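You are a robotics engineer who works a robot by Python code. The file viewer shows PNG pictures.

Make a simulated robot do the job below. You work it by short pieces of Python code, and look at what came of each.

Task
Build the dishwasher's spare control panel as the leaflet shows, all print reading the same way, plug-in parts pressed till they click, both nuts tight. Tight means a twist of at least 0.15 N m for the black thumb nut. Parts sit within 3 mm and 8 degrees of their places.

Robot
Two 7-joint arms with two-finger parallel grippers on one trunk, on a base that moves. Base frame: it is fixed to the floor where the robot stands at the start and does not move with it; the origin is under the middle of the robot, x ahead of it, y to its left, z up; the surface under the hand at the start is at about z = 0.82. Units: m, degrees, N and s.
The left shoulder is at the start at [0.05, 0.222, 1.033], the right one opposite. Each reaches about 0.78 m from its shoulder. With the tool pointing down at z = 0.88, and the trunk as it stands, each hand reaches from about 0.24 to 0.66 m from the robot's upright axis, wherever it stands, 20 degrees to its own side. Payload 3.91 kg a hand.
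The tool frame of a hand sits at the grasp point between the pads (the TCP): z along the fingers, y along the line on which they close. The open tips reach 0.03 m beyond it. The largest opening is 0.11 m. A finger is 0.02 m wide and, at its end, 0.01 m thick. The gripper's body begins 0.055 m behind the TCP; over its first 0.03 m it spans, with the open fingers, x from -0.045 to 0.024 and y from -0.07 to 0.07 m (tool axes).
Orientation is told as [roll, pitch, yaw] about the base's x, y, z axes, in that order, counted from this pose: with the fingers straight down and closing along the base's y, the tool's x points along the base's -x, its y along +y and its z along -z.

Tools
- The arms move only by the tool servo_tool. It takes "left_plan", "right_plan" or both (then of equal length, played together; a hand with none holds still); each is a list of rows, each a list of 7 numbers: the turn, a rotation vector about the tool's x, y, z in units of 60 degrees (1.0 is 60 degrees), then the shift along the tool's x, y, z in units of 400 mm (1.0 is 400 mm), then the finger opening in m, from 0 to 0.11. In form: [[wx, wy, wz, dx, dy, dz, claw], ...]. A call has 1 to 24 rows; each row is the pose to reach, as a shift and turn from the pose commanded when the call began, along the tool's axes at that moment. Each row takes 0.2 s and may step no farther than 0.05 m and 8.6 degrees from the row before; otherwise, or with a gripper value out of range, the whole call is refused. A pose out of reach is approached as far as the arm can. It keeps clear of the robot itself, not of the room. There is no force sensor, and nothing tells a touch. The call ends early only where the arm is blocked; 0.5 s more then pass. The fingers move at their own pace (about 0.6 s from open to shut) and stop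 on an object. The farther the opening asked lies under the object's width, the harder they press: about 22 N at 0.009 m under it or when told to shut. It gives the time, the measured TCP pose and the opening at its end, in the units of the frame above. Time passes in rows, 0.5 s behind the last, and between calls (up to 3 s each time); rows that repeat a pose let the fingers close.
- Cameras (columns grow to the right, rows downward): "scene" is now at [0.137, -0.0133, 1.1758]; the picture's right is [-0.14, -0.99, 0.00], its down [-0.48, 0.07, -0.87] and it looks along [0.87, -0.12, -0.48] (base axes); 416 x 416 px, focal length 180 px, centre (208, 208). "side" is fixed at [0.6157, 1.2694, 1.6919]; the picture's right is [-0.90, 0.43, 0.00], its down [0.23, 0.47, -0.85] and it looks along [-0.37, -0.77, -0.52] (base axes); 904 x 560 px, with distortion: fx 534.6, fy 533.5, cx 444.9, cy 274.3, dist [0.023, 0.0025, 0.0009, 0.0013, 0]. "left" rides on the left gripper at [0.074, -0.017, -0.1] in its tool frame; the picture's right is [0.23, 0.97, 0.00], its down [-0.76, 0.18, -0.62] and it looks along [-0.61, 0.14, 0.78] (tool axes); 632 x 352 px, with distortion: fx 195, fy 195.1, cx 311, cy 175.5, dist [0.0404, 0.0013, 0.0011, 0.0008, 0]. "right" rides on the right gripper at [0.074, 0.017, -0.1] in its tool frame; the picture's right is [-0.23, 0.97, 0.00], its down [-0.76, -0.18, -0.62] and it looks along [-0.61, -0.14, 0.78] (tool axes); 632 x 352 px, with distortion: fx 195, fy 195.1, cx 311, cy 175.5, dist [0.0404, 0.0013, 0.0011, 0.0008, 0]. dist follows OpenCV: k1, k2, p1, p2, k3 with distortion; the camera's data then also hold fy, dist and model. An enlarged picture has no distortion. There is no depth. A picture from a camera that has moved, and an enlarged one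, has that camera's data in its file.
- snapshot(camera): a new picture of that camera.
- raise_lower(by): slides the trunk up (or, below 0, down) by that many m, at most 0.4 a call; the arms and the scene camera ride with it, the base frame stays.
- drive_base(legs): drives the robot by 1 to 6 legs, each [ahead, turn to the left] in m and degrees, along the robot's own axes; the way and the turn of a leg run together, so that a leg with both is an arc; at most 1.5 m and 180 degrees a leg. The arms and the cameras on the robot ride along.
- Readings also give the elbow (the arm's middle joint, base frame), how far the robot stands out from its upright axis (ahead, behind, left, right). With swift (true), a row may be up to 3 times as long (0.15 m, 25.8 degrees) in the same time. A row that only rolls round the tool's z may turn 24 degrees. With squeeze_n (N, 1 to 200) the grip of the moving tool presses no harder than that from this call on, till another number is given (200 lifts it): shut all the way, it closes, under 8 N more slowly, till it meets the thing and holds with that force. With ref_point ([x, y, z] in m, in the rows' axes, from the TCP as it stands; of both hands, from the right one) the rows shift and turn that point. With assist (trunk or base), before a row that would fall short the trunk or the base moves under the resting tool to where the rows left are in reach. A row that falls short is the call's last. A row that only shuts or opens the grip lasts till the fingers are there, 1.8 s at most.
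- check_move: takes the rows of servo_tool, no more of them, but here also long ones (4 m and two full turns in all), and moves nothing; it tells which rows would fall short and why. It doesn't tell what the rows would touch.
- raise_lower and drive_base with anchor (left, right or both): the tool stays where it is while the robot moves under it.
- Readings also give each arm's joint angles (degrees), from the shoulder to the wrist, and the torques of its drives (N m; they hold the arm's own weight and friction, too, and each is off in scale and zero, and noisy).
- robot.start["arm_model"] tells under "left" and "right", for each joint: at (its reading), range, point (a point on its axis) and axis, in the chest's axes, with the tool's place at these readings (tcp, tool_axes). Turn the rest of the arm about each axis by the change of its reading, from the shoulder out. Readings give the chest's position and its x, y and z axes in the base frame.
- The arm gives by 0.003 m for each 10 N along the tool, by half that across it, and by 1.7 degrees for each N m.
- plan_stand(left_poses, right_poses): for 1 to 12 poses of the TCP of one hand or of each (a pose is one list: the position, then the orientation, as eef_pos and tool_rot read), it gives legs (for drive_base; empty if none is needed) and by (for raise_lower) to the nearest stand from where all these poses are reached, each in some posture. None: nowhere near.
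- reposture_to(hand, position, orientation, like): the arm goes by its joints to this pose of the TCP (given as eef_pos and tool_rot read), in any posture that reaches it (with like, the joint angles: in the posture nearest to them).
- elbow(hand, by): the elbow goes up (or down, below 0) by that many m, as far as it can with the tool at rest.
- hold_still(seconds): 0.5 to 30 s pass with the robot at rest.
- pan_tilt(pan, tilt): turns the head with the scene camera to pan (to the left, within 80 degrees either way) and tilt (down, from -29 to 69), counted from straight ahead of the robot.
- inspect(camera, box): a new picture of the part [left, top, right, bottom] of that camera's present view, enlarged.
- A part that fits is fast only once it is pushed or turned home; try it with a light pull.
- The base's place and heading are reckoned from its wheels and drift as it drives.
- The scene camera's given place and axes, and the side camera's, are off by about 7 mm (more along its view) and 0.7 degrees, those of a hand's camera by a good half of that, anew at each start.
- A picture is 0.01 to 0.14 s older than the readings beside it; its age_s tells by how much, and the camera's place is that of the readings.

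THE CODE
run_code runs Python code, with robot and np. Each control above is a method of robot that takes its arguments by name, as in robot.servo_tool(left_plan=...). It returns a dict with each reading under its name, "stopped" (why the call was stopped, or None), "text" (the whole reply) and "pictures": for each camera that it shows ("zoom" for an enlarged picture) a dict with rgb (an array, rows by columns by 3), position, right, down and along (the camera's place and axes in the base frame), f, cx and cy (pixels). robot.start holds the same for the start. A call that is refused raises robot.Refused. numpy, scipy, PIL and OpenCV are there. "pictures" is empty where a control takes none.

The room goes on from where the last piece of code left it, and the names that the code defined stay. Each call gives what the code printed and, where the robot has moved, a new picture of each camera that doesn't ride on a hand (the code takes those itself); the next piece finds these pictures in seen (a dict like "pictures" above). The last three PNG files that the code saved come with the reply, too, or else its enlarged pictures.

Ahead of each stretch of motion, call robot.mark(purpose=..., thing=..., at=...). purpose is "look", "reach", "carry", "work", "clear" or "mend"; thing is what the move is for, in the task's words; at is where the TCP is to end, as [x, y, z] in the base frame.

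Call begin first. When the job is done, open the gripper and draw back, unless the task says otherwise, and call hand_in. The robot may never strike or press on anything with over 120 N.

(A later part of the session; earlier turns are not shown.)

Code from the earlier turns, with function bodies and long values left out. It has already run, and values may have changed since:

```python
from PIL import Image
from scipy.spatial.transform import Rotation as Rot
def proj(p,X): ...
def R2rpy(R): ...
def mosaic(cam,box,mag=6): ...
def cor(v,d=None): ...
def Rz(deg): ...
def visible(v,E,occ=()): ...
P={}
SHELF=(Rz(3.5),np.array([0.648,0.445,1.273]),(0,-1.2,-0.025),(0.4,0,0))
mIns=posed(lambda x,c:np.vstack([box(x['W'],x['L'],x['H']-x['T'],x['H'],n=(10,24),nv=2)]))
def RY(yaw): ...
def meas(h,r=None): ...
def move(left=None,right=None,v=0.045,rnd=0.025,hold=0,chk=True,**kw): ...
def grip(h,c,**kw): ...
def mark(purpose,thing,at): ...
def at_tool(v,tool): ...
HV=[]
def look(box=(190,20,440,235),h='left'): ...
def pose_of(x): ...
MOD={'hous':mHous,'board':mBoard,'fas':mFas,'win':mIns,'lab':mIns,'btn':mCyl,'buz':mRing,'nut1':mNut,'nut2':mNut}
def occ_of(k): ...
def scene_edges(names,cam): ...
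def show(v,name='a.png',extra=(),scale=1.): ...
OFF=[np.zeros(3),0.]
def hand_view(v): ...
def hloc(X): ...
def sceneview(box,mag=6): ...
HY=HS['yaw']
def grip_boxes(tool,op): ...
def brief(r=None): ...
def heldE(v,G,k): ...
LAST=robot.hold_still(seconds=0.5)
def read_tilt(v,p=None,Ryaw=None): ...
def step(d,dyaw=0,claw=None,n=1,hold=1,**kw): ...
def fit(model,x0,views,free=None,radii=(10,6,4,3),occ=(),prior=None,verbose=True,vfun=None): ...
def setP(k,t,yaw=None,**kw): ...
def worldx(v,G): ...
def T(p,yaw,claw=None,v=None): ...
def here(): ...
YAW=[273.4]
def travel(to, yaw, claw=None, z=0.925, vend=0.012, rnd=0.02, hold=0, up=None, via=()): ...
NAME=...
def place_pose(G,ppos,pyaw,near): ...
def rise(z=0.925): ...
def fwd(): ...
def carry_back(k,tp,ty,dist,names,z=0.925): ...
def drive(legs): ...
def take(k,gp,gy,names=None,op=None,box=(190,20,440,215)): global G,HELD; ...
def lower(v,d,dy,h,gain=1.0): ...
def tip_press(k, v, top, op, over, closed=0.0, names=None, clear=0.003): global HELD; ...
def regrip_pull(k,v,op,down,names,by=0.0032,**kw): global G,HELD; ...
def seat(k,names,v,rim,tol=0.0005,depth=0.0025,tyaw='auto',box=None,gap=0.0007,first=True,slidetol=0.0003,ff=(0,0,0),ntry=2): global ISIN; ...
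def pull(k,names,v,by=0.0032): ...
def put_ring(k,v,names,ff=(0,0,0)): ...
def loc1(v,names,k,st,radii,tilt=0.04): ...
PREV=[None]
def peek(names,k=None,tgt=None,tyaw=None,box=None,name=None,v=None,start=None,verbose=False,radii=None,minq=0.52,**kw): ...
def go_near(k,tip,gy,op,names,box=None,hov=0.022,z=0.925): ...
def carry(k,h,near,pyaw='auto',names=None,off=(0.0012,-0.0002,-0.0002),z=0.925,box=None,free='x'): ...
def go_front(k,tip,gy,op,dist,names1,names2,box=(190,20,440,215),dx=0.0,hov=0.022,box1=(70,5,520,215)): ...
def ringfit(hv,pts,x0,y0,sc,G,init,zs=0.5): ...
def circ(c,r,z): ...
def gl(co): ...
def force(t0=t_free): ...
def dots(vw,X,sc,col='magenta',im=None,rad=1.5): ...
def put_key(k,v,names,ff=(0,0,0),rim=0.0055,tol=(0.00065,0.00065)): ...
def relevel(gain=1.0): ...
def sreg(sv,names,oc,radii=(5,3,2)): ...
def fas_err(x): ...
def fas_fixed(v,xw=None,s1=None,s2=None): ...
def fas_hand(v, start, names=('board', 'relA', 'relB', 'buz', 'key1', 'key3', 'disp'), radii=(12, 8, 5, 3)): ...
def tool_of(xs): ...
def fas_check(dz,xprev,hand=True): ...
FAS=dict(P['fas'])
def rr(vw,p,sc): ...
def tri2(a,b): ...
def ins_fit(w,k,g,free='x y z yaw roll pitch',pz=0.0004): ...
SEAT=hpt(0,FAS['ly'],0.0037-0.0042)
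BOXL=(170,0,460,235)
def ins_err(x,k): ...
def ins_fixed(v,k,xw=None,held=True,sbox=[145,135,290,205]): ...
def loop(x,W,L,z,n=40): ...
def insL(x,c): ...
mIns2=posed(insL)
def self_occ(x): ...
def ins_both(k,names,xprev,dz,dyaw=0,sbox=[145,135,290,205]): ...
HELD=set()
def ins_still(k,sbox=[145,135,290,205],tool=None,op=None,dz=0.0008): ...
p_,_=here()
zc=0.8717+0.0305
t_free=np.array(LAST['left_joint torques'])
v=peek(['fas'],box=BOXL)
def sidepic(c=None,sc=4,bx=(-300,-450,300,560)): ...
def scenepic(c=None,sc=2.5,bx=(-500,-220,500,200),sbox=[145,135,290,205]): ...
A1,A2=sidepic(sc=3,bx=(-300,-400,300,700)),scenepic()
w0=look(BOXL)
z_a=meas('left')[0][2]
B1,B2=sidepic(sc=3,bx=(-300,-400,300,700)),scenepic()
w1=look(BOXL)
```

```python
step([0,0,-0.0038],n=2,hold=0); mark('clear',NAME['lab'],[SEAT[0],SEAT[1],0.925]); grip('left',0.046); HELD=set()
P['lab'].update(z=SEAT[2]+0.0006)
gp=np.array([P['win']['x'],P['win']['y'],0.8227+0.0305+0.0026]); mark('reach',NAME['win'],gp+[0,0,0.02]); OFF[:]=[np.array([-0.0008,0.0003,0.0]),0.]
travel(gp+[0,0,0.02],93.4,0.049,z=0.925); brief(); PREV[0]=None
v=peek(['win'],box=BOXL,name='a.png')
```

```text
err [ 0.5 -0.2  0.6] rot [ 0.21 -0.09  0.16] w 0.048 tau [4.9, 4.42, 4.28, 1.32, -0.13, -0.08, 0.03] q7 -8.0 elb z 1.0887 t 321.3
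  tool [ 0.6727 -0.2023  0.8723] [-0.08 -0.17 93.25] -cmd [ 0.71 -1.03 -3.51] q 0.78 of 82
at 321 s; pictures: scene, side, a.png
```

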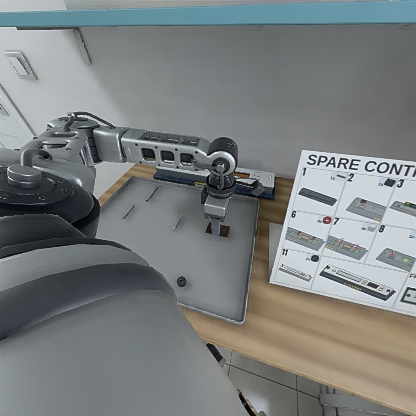

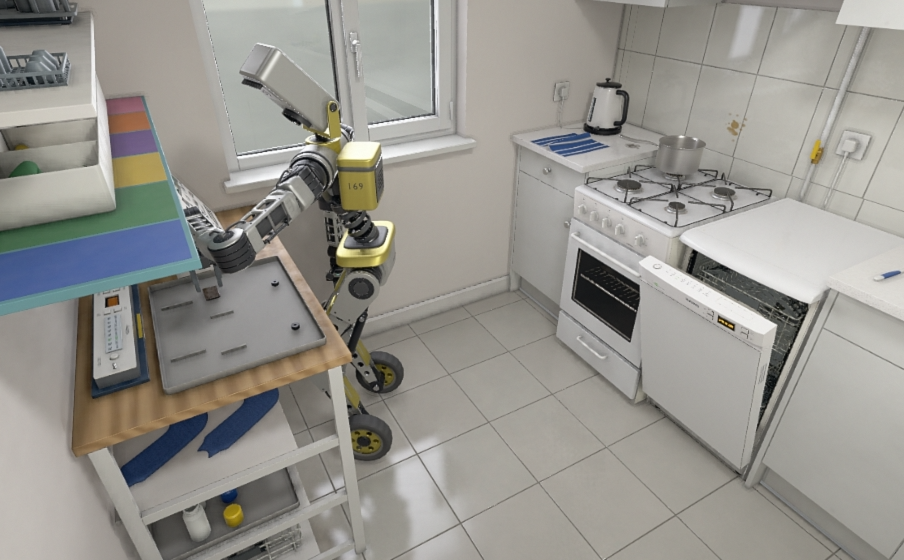

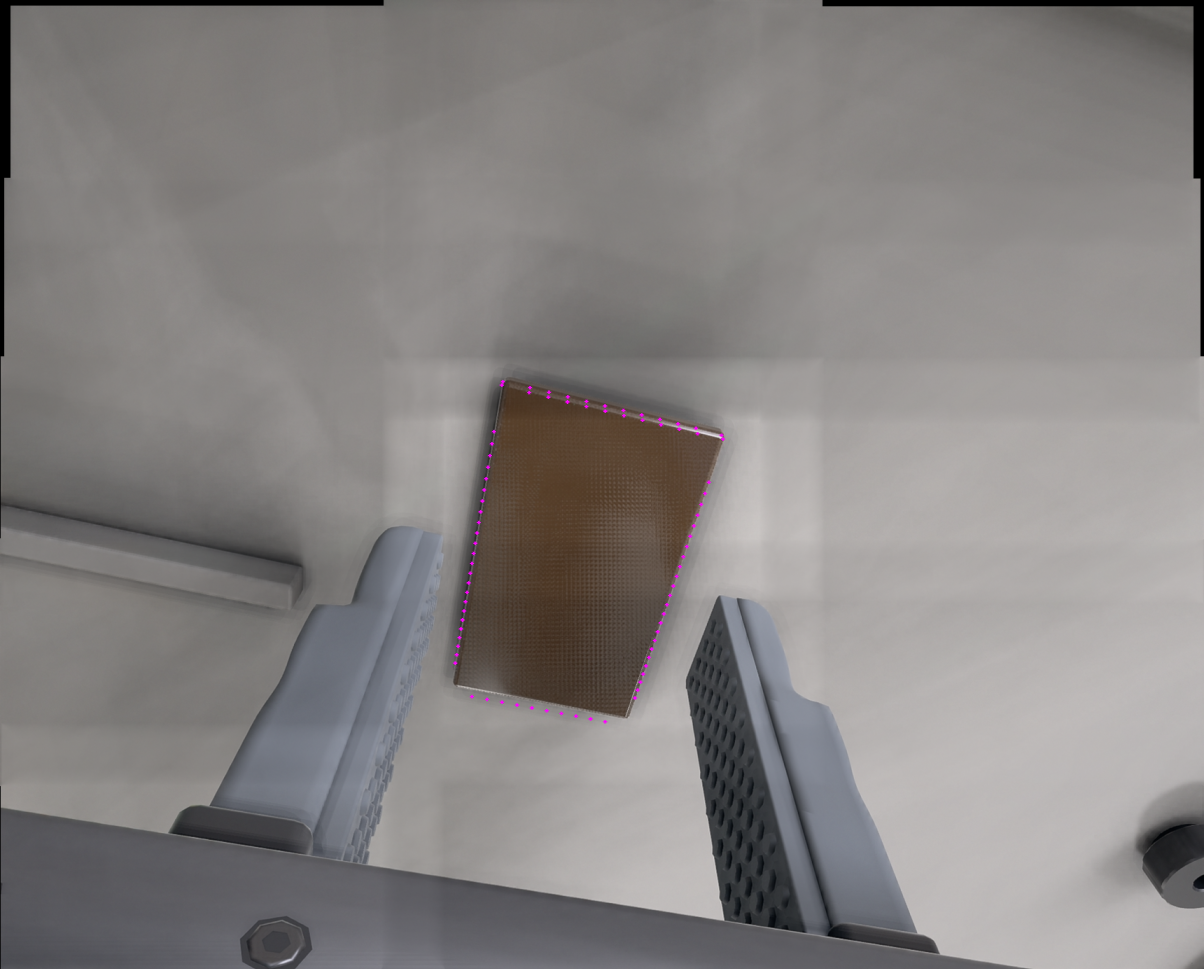

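```python
v=peek(['win','nut2'],v=v,start=(np.array([0.6727,-0.2005,0.8755]),v['tool'][1]),radii=(5,3,2),name='a.png')
for z_ in (0.8755,):
    w=at_tool(v,(np.array([v['tool'][0][0],v['tool'][0][1],z_]),v['tool'][1]))
    x=fit(MOD['win'],P['win'],[w],free='x y yaw L W T',radii=(5,3,2))
c=proj(v,np.array([[P['win']['x'],P['win']['y'],0.829]]))[0].astype(int)
Image.fromarray(v['rgb'][c[1]-330:c[1]+260,c[0]-230:c[0]+260]).resize((980,1180),Image.BICUBIC).save('b.png')
```

```text
tool [ 0.6725 -0.2     0.8744] [-0.1  -0.17 93.37] -cmd [ 0.47  1.27 -1.41] q 0.51 of 119
x=672.69(0.03) y=-201.52(0.10) yaw=3.43(0.09) L=65.11(0.21) W=39.46(0.05) T=3.02(0.52) | n 50 / 82 inl 1.00 med 0.17
at 321 s; pictures: a.png, b.png
```

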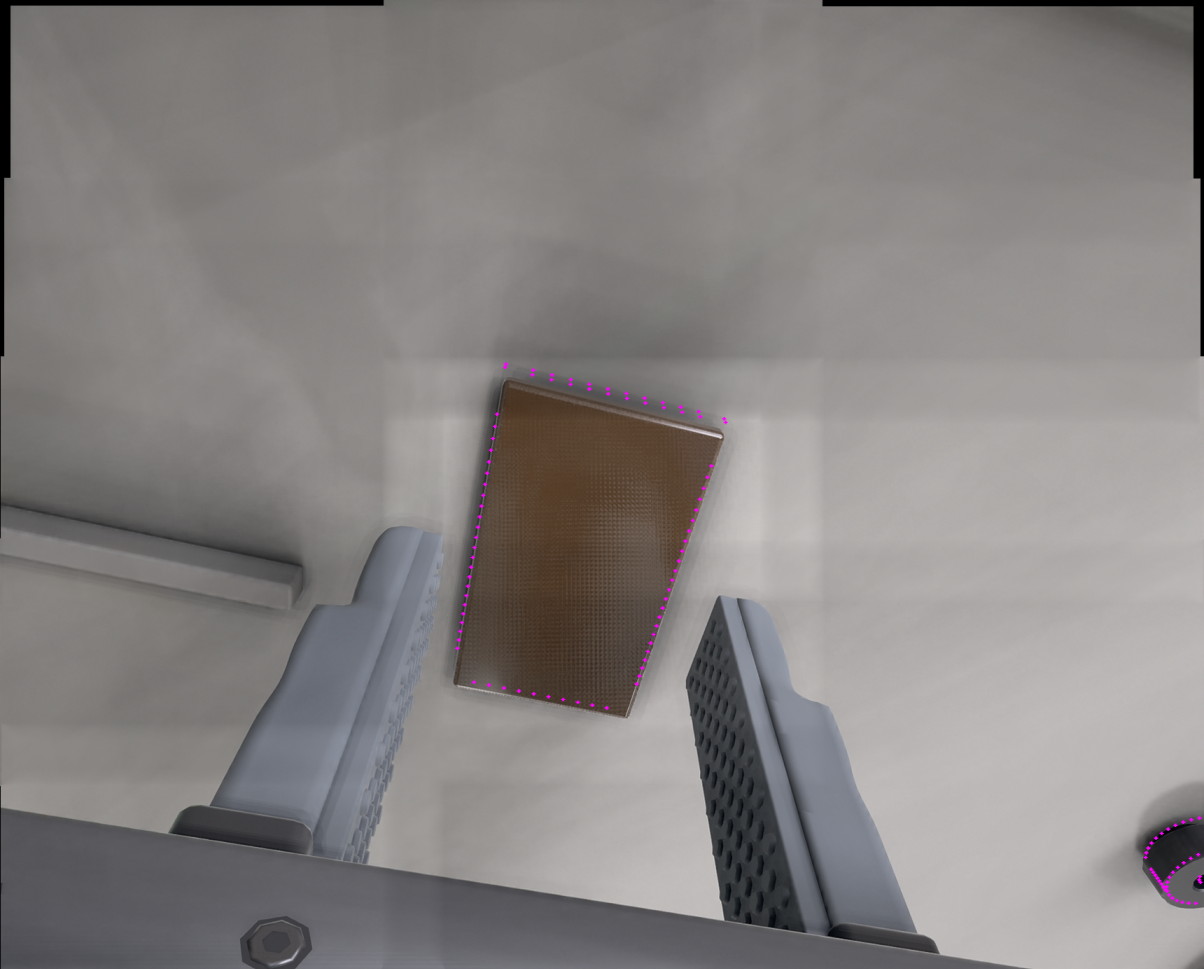

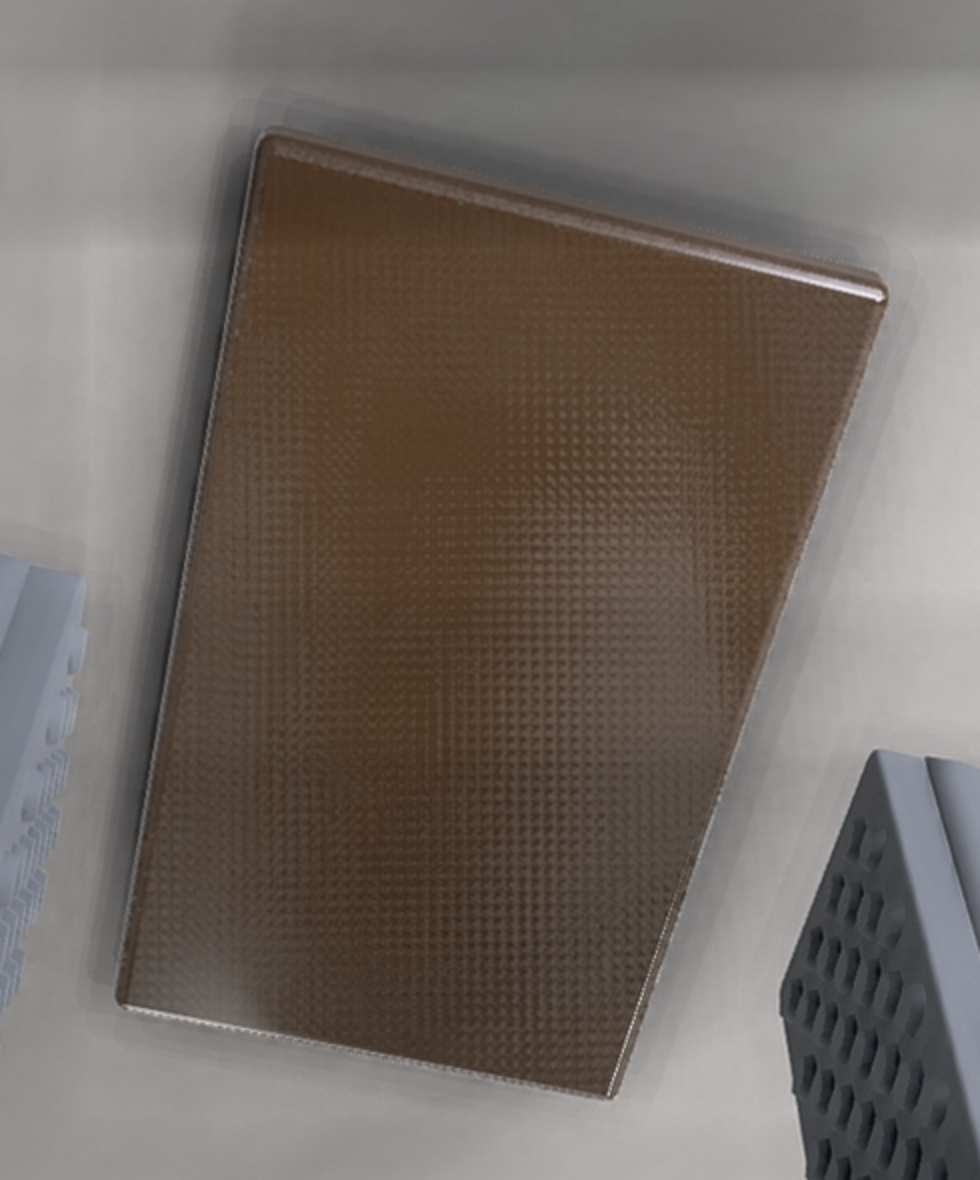

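```python
for y_ in (-0.2020,-0.2028):
    w=peek(['win'],v=dict(v),start=(np.array([0.6727,y_,0.8752]),v['tool'][1]),radii=(4,3,2),name='a.png')
    if y_==-0.2020 or w['good']>best_['good']: best_=w
v=best_; HV.append(v); show(v,'a.png',scale=0.7)
w=at_tool(v,(np.array([v['tool'][0][0],v['tool'][0][1],0.8755]),v['tool'][1]))
x=fit(MOD['win'],P['win'],[w],free='x y yaw L W',radii=(5,3,2))
```

```text
tool [ 0.6726 -0.2018  0.8748] [-0.1  -0.18 93.37] -cmd [ 0.58 -0.55 -0.99] q 0.76 of 82
  tool [ 0.6726 -0.2026  0.8748] [-0.1  -0.18 93.42] -cmd [ 0.63 -1.35 -1.01] q 0.65 of 82
x=672.69(0.02) y=-201.26(0.04) yaw=3.43(0.08) L=65.87(0.07) W=39.44(0.05) | n 68 / 82 inl 0.99 med 0.17
at 321 s; pictures: a.png
```

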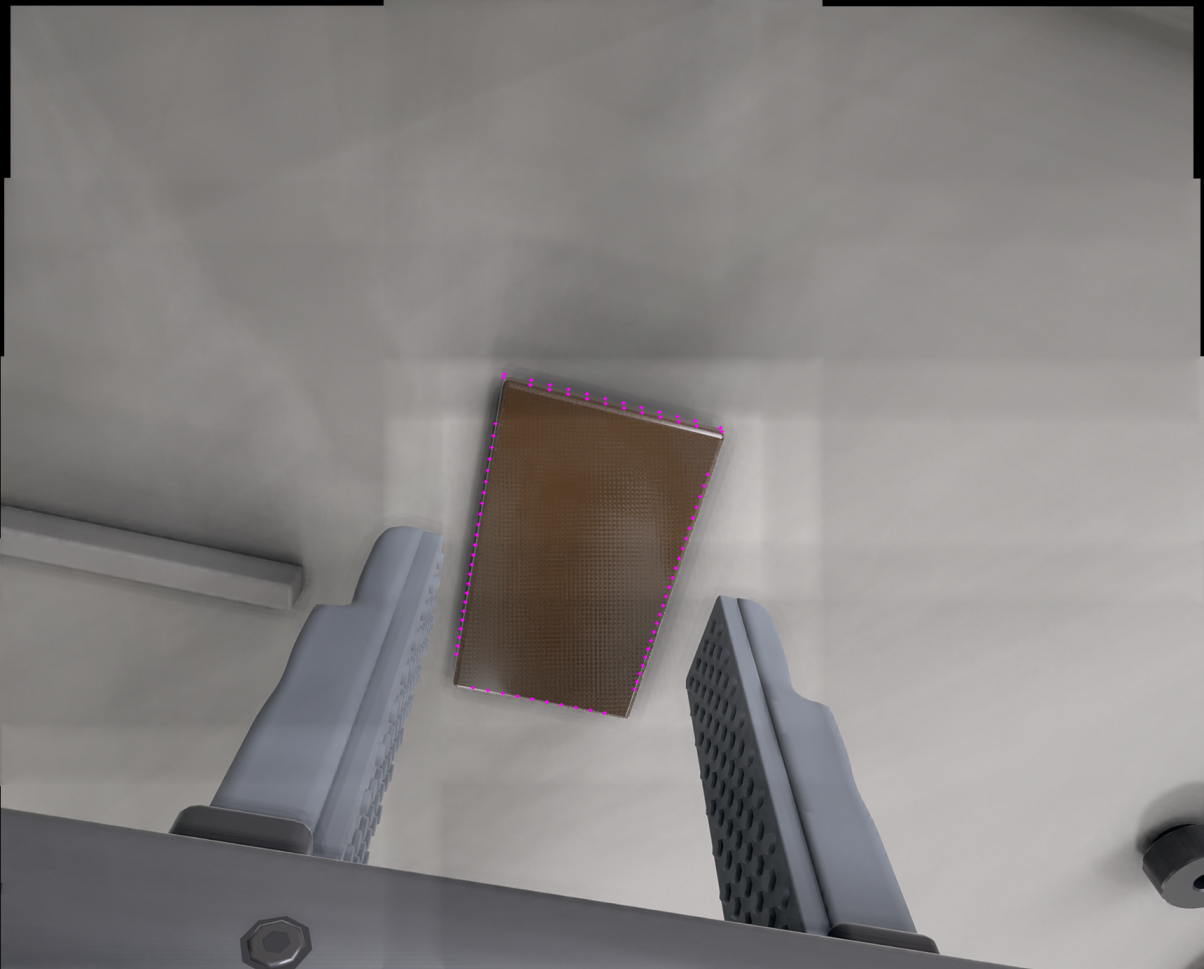

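```python
mark('reach',NAME['win'],gp); G=dict(x=0,y=0,z=0,yaw=0)
lower(v,np.array([v['tool'][0][0]-gp[0],-0.0005,0.0200]),0,0.0); grip('left',0.0); brief(); HELD={'win'}
G=dict(P['win'],x=0.0,y=0.,z=-0.0330,yaw=-90.,roll=0.,pitch=0.)
w=look((190,0,440,225)); Wm=LAST['left_grip_width']+0.0009; print(Wm)
for W_ in (0.0392,0.0399):
    g=fit(MOD['win'],dict(G,W=W_,L=W_+0.0262),[hand_view(w)],free='x y z yaw',radii=(8,5,3,2),occ=grip_boxes((np.zeros(3),RY(0)),w['open']))
dots(w,heldE(w,g,'win')[:,:3],0.8,rad=1).save('a.png')
s2=cor(mosaic('side',[185,270,235,310])); dots(s2,np.zeros((0,3)),1.3).save('c.png')
s1=sceneview([200,205,240,245]); im=dots(s1,np.zeros((0,3)),3.5); im.crop((350,350,1150,1150)).save('b.png')
```

```text
err [0.1 1.2 0.4] rot [ 0.21 -0.09  0.16] w 0.0391 tau [5.17, 4.96, 4.42, 1.74, -0.11, -0.01, 0.03] q7 -8.0 elb z 1.0831 t 323.8
0.04
x=0.07(0.06) y=-0.31(0.04) z=-32.78(0.12) yaw=-90.09(0.09) | n 54 / 55 inl 0.94 med 0.38
x=0.56(0.07) y=0.11(0.04) z=-33.15(0.15) yaw=-89.86(0.10) | n 48 / 54 inl 0.92 med 0.37
at 324 s; pictures: scene, side, a.png, c.png, b.png
```

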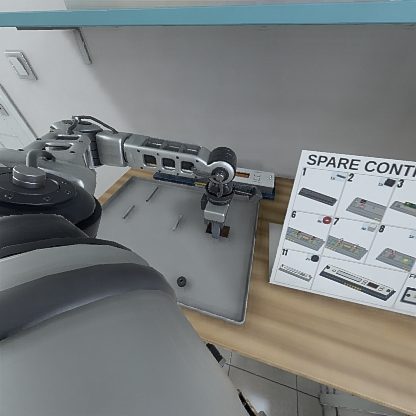

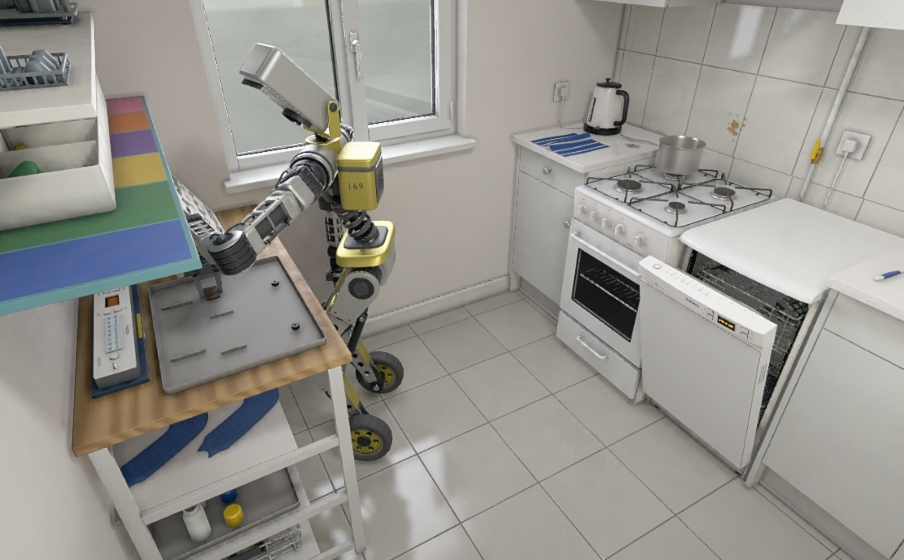

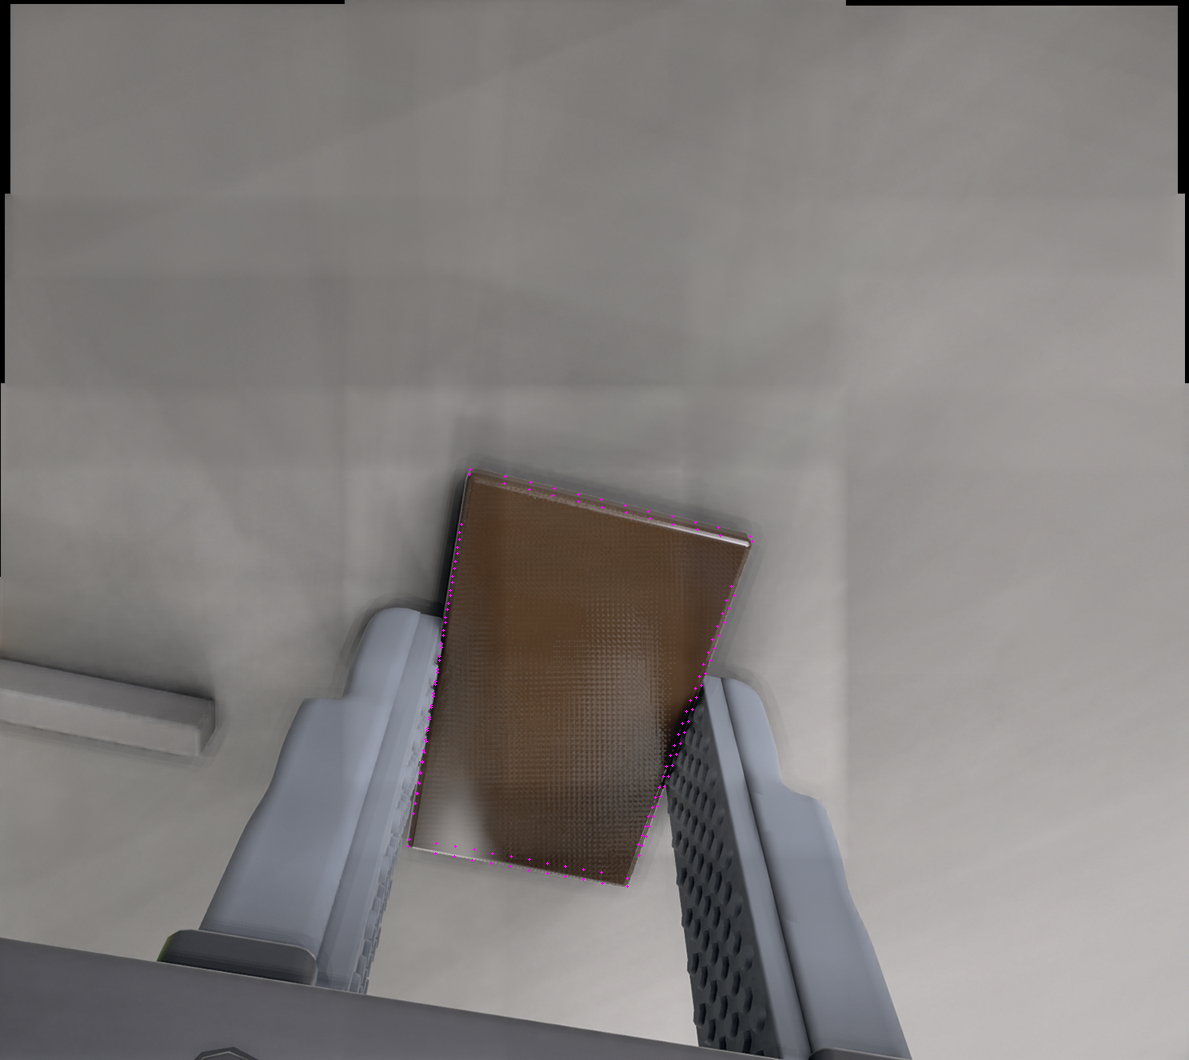

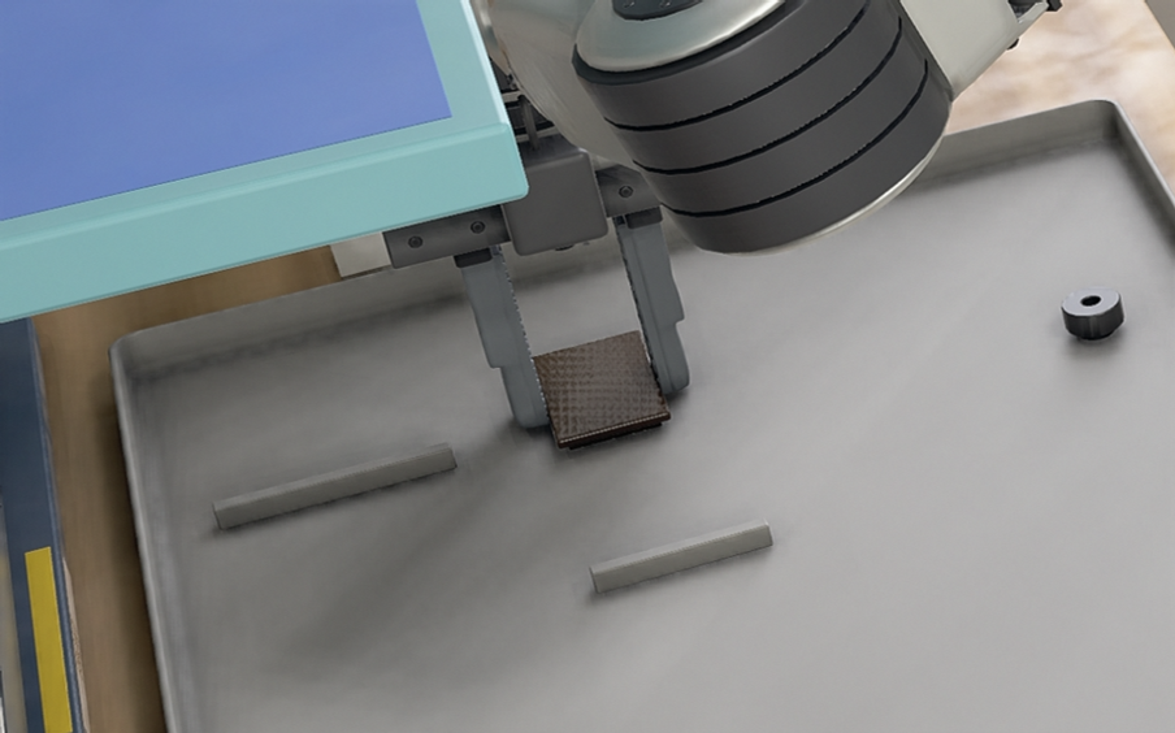

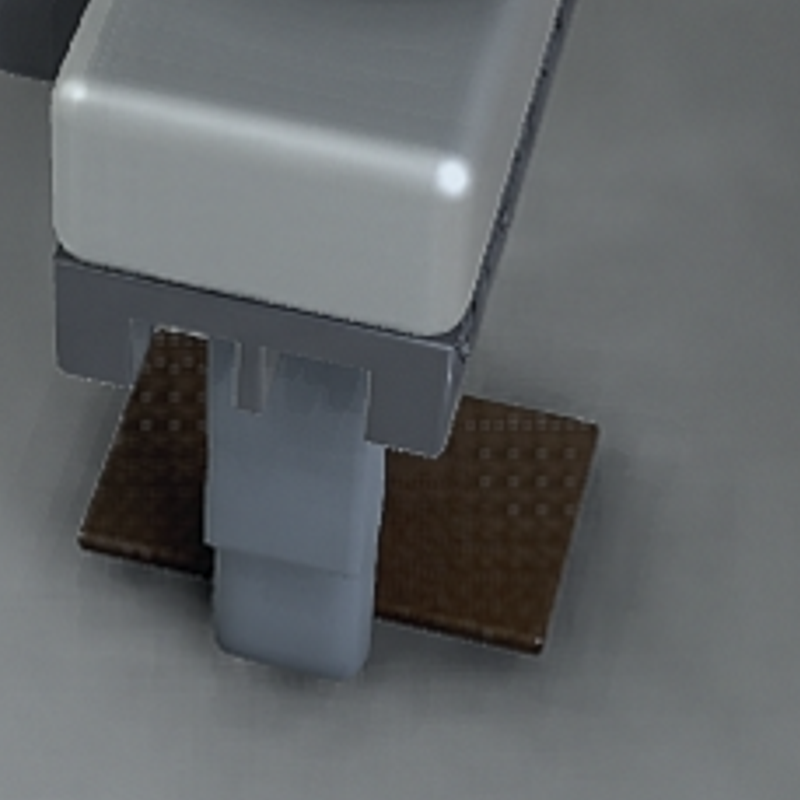

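```python
P['win'].update(W=0.0398,L=0.0658,H=0.0069,T=0.003)
G=dict(P['win'],x=0.0005,y=0.,z=-0.0340,yaw=-90.,roll=0.,pitch=0.)
G=fit(MOD['win'],G,[hand_view(w)],free='x y z yaw',radii=(5,3,2),occ=grip_boxes((np.zeros(3),RY(0)),w['open']))
def fpt(x,s,z): return np.array([FAS['x'],FAS['y'],FAS['z']])+Rz(HY)@np.array([x,s,z])
SEAT=fpt(0,FAS['wy'],-0.0039)
tp,ty=place_pose(G,SEAT+[0,0,0.012],HY,93.4); print(tp,ty)
OFF[:]=[np.array([0.0006,-0.0002,0.0]),0.]; mark('carry',NAME['win'],tp)
travel(tp,ty,vend=0.010,hold=1,z=0.925); brief(); PREV[0]=None
v=look(BOXL); g=ins_fit(v,'win',G,'x y z yaw')
NW=['fas','key1','key2','key3','key4']
v,d,dy=peek(NW,'win',SEAT,HY,v=v,name='b.png')
```

```text
x=0.31(0.06) y=0.05(0.04) z=-33.64(0.15) yaw=-89.86(0.09) | n 49 / 54 inl 0.90 med 0.21
[ 0.9139 -0.214   0.9082] 93.2622683727101
err [-0.1  0.2  0.1] rot [ 0.21 -0.09  0.19] w 0.0391 tau [10.38, 2.99, 3.88, 1.94, -0.08, -0.11, 0.08] q7 -50.9 elb z 1.0885 t 326.6
x=-0.20(0.06) y=0.06(0.04) z=-33.51(0.11) yaw=-89.84(0.09) | n 52 / 54 inl 0.75 med 0.25
  tool [ 0.9132 -0.2136  0.9076] [-0.07 -0.22 93.21] -cmd [-1.34  0.57 -0.68] q 0.59 of 298
part minus seat (housing axes, mm) [-0.68  0.54 11.33] yaw -0.05
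at 327 s; pictures: scene, side, b.png
```

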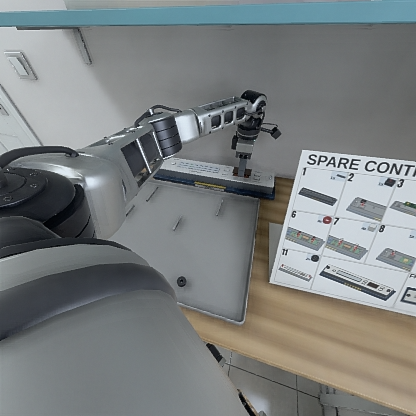

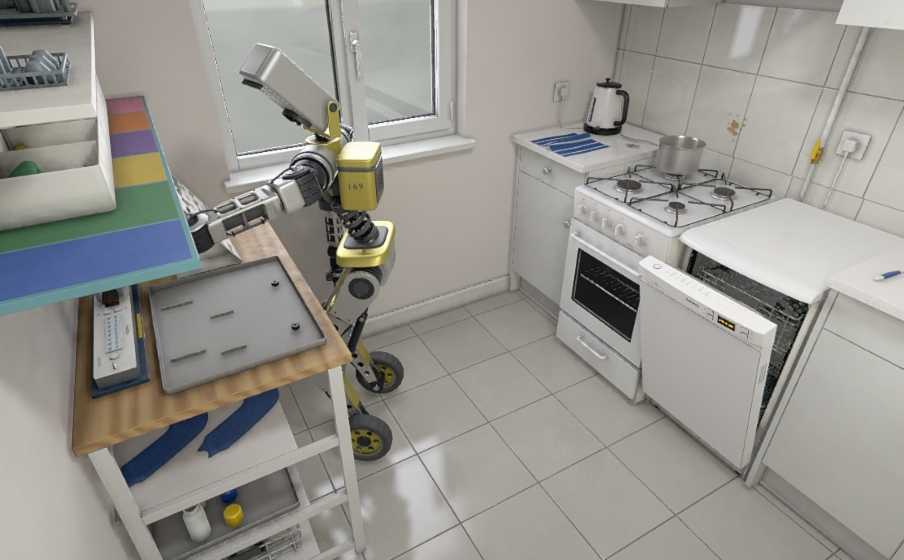

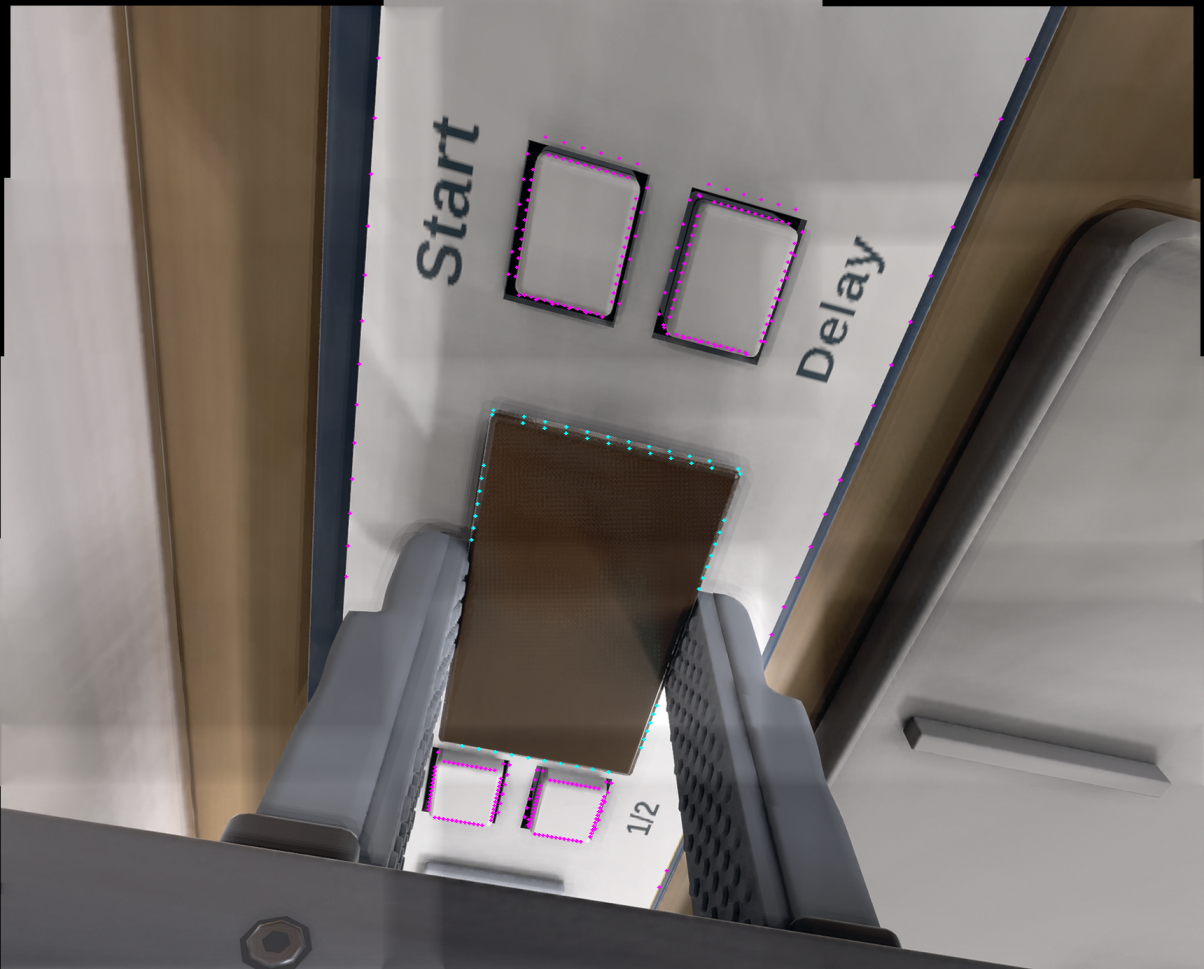

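```python
v=peek(['fas'],'win',v=v,start=(v['tool'][0]+[0,-0.0011,0],v['tool'][1]),radii=(4,3,2),name='a.png'); PREV[0]=v
G=dict(G,x=0.0,z=-0.0336); xh=worldx(v,G); ins_err(xh,'win')
def ins_fix(w,k,xh,off=(0,0,0.0005),sbox=[145,135,290,205]):
    hb=grip_boxes(w['tool'],w['open'])+[(w['tool'][1],w['tool'][0],(-.05,-.075,-.25),(.1,.075,-.055)),SHELF]
    t,R=pose_of(xh); a,b=xh['W']/2+0.001,xh['L']/2+0.001; fb=[(R,t,(-a,-b,0),(a,b,xh['H']+.001))]; st=[b_ for j in P if j not in HELD and j!=k for b_ in occ_of(j)]
    s2=sreg(cor(mosaic('side',[75,275,165,400])),['hous','fas'],st+fb+hb); s1=sreg(sceneview(sbox),['hous','fas'],st+fb+hb)
    x0=dict(xh,z=xh['z']+off[2],y=xh['y']+off[1],x=xh['x']+off[0],T=0.003)
    x=fit(mIns2,x0,[s1,s2],free='x y z yaw',radii=(3,2,2),occ=lambda x:hb+self_occ(x)+st,prior={'yaw':0.3}); print('fixed'); ins_err(x,k)
    for vw,nm,sc,bx in((s2,'c.png',6,(-400,-350,400,400)),(s1,'b.png',6,(-500,-350,500,300))):
        E=mIns2(x,vw['position']); im=dots(vw,E[visible(vw,E,hb+self_occ(x)+st),:3],sc,'red',rad=1); E=scene_edges(['fas'],vw['position']); dots(vw,E[visible(vw,E,hb+fb+st),:3],sc,'cyan',im,rad=1)
        c=(proj(vw,np.array([SEAT]))[0]*sc).astype(int); im.crop((c[0]+bx[0],c[1]+bx[1],c[0]+bx[2],c[1]+bx[3])).save(nm)
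    return x
xs=ins_fix(v,'win',xh)
```

```text
tool [ 0.9131 -0.2145  0.9074] [-0.06 -0.21 93.34] -cmd [-1.43 -0.36 -0.8 ] q 0.79 of 95
   left end [-0.87 -0.69 11.36] right end [-0.79 -0.69 11.13] yaw 0.081 roll 0.21 pitch -0.06
x=1.70(1.23) y=-4.21(0.72) z=-4.02(1.20) yaw=-0.00(0.02) roll=-0.06(0.03) pitch=0.09(0.09) | n 281 / 307 inl 0.75 med 0.43
x=1.29(0.62) y=-0.59(1.05) z=1.15(0.79) yaw=-0.04(0.07) roll=0.04(0.05) pitch=0.19(0.07) | n 392 / 449 inl 0.96 med 0.20
x=913.42(0.13) y=-214.87(0.15) z=874.76(0.11) yaw=3.50(0.23) | n 127 / 129 inl 0.83 med 0.52
fixed
   left end [-0.53 -1.16 12.29] right end [-0.42 -1.16 12.07] yaw 0.102 roll 0.21 pitch -0.06
at 327 s; pictures: a.png, c.png, b.png
```

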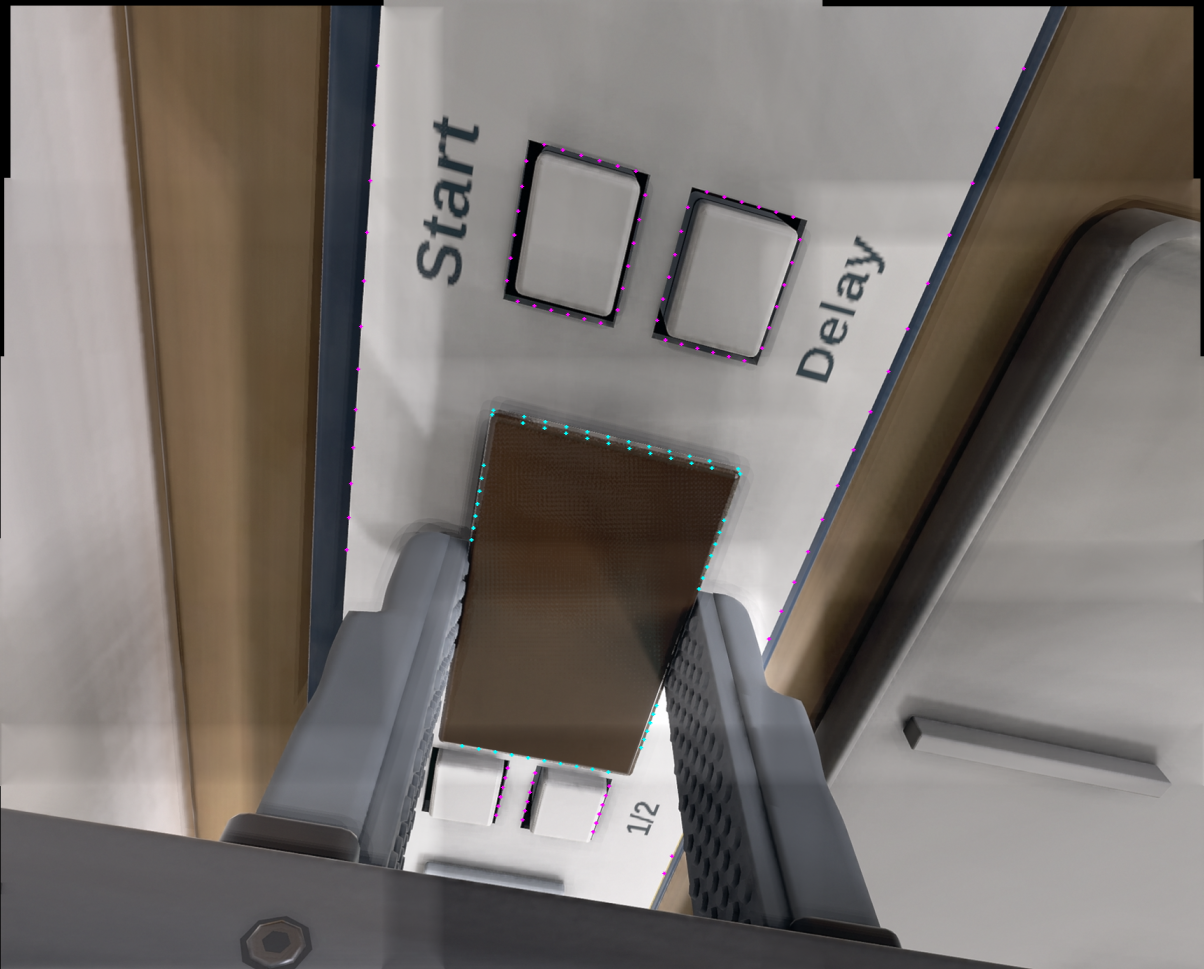

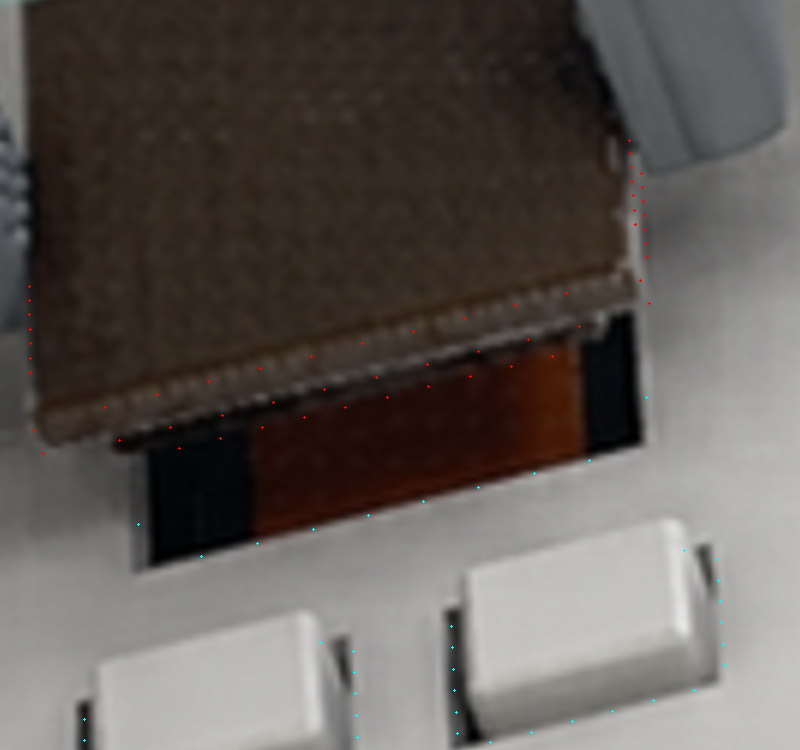

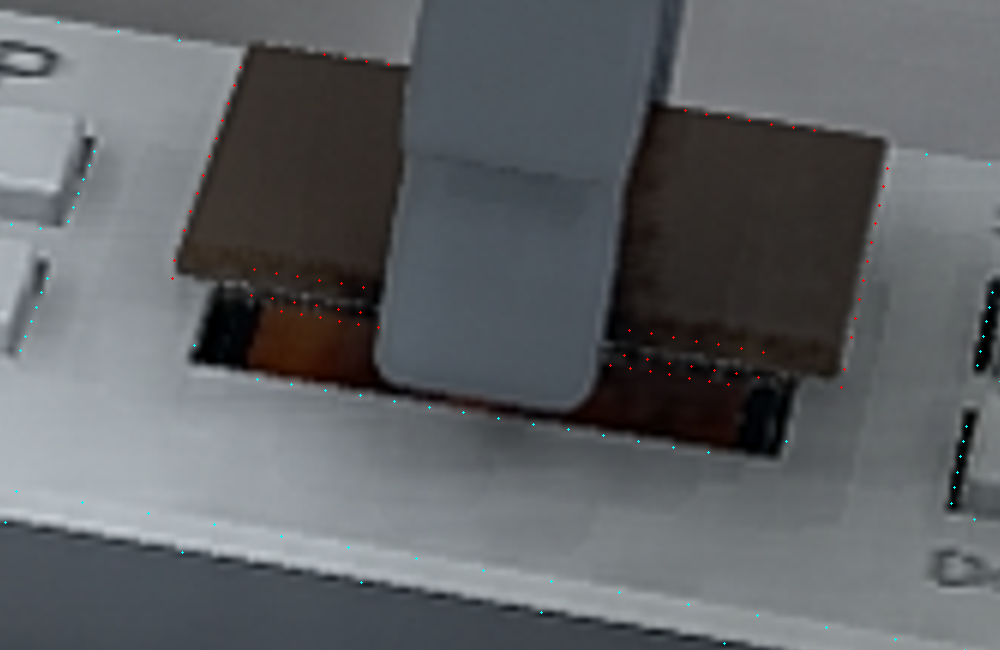

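```python
d=Rz(HY)@np.array([-0.00065,-0.0008,0.0116])
lower(v,d,0.05,0.0050); brief()
def fas_peek(k,vprev,box=None):
    w=look(box or BOXL); pm=vprev['tool'][0]+(w['cmd'][0]-vprev['cmd'][0]); C=[]
    pz=vprev['tool'][0][2]+((w['meas'][0]+w['camtool'][0])-(vprev['meas'][0]+vprev['camtool'][0]))[2]/2
    for ds in(0,-0.0007,0.0007):
        for dx in (0,-0.0007,0.0007):
            st=read_tilt(w,np.array([pm[0]+dx,pm[1]+ds,pz]),Rz(np.degrees(Rot.from_matrix(vprev['tool'][1]@vprev['cmd'][1].T).as_rotvec()[2]))@w['cmd'][1]); C.append(loc1(w,['fas'],k,st,(4,3,2)))
    b=max(C,key=lambda a:a['good']); w.update(b); print('  tool',w['tool'][0],R2rpy(w['tool'][1]).round(2),'-cmd',((w['tool'][0]-w['cmd'][0])*1000).round(2),'q %.2f of %d'%(w['good'],w['nvis'])); return w
v=fas_peek('win',v); xh=worldx(v,G); ins_err(xh,'win'); show(v,'a.png',extra=[heldE(v,G,'win')],scale=0.6)
```

```text
err [-0.8  1.5  1.9] rot [ 0.21 -0.09  0.34] w 0.0391 tau [10.62, 2.42, 3.77, 1.68, -0.07, -0.05, 0.02] q7 -51.3 elb z 1.0852 t 327.7
  tool [ 0.914  -0.2135  0.902 ] [-0.11 -0.2  93.37] -cmd [-1.06 -0.17  0.39] q 0.82 of 112
   left end [0.17 0.26 5.94] right end [0.29 0.26 5.73] yaw 0.11 roll 0.2 pitch -0.11
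at 328 s; pictures: scene, side, a.png
```

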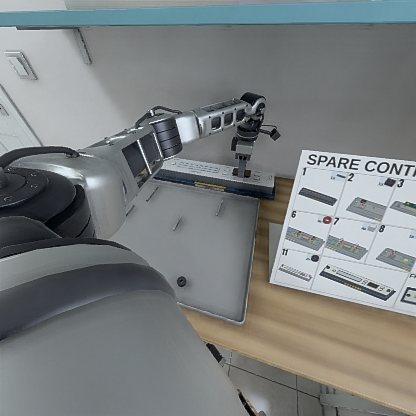

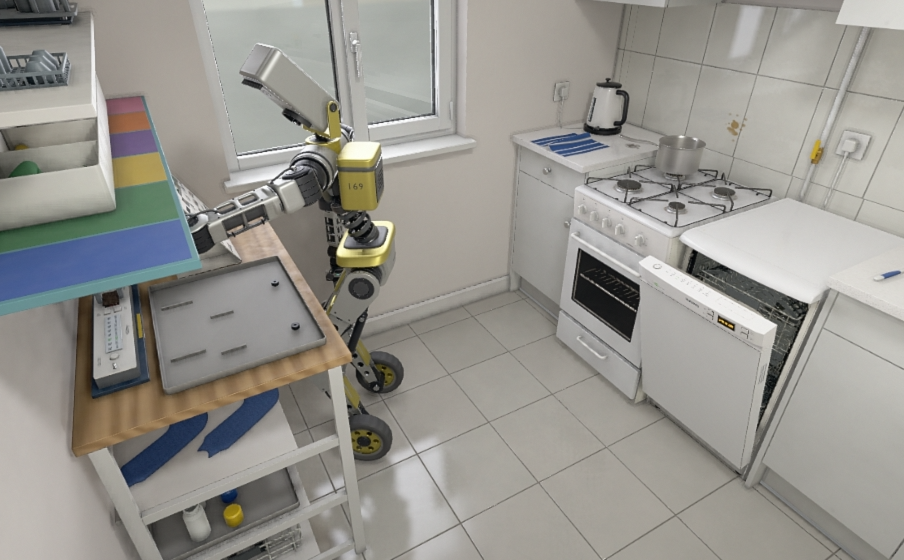

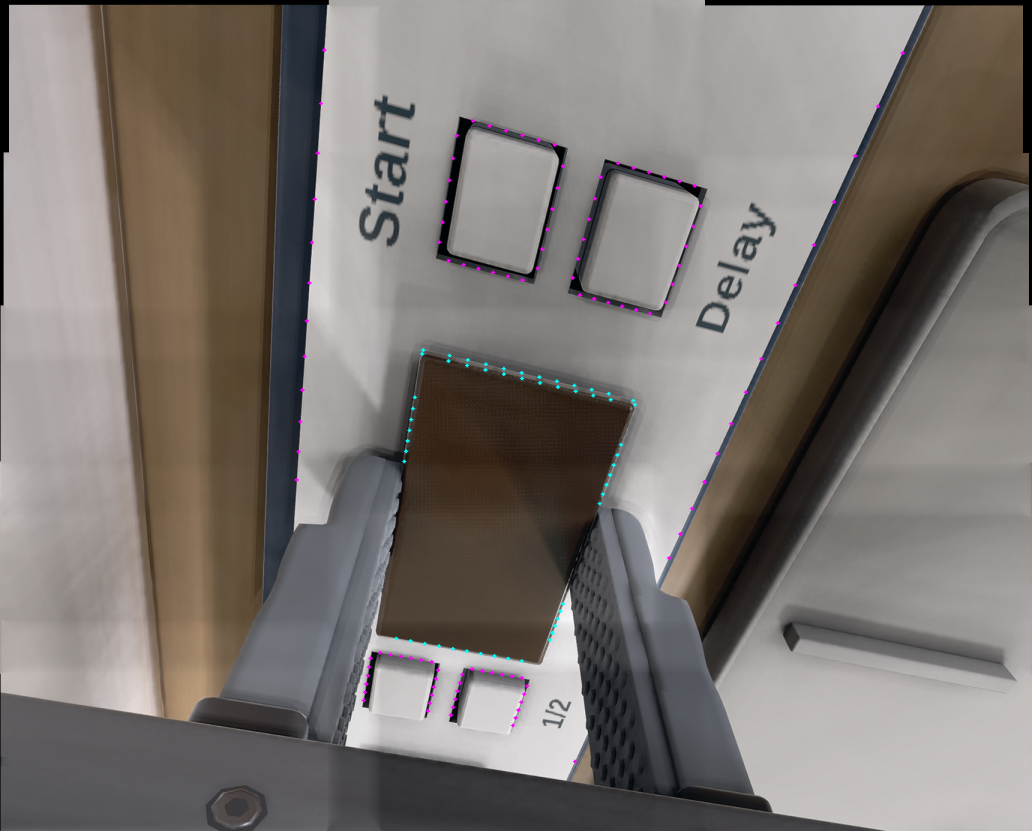

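```python
mark('work',NAME['win'],v['tool'][0]-[0,0,0.005])
step([0,0,-0.0056],n=3); brief()
v=fas_peek('win',v); xh=worldx(v,G); ins_err(xh,'win'); g=ins_fit(v,'win',G,'z')
Image.fromarray(sidepic(sc=6,bx=(-400,-350,400,400))).save('c.png'); Image.fromarray(scenepic(sc=6,bx=(-500,-350,500,300))).save('b.png')
```

```text
err [-0.8 -0.6  3.9] rot [ 0.01 -0.1   0.45] w 0.0391 tau [9.18, 1.79, 3.36, 1.29, -0.1, -0.23, 0.02] q7 -51.2 elb z 1.0822 t 328.6
  tool [ 0.9134 -0.2141  0.8989] [-0.12  0.05 93.37] -cmd [-1.75 -0.78  2.87] q 0.82 of 107
   left end [-0.53 -0.44  2.68] right end [-0.43 -0.44  2.73] yaw 0.104 roll -0.05 pitch -0.12
z=-33.71(0.06) | n 53 / 54 inl 0.70 med 0.56
at 329 s; pictures: scene, side, c.png, b.png
```

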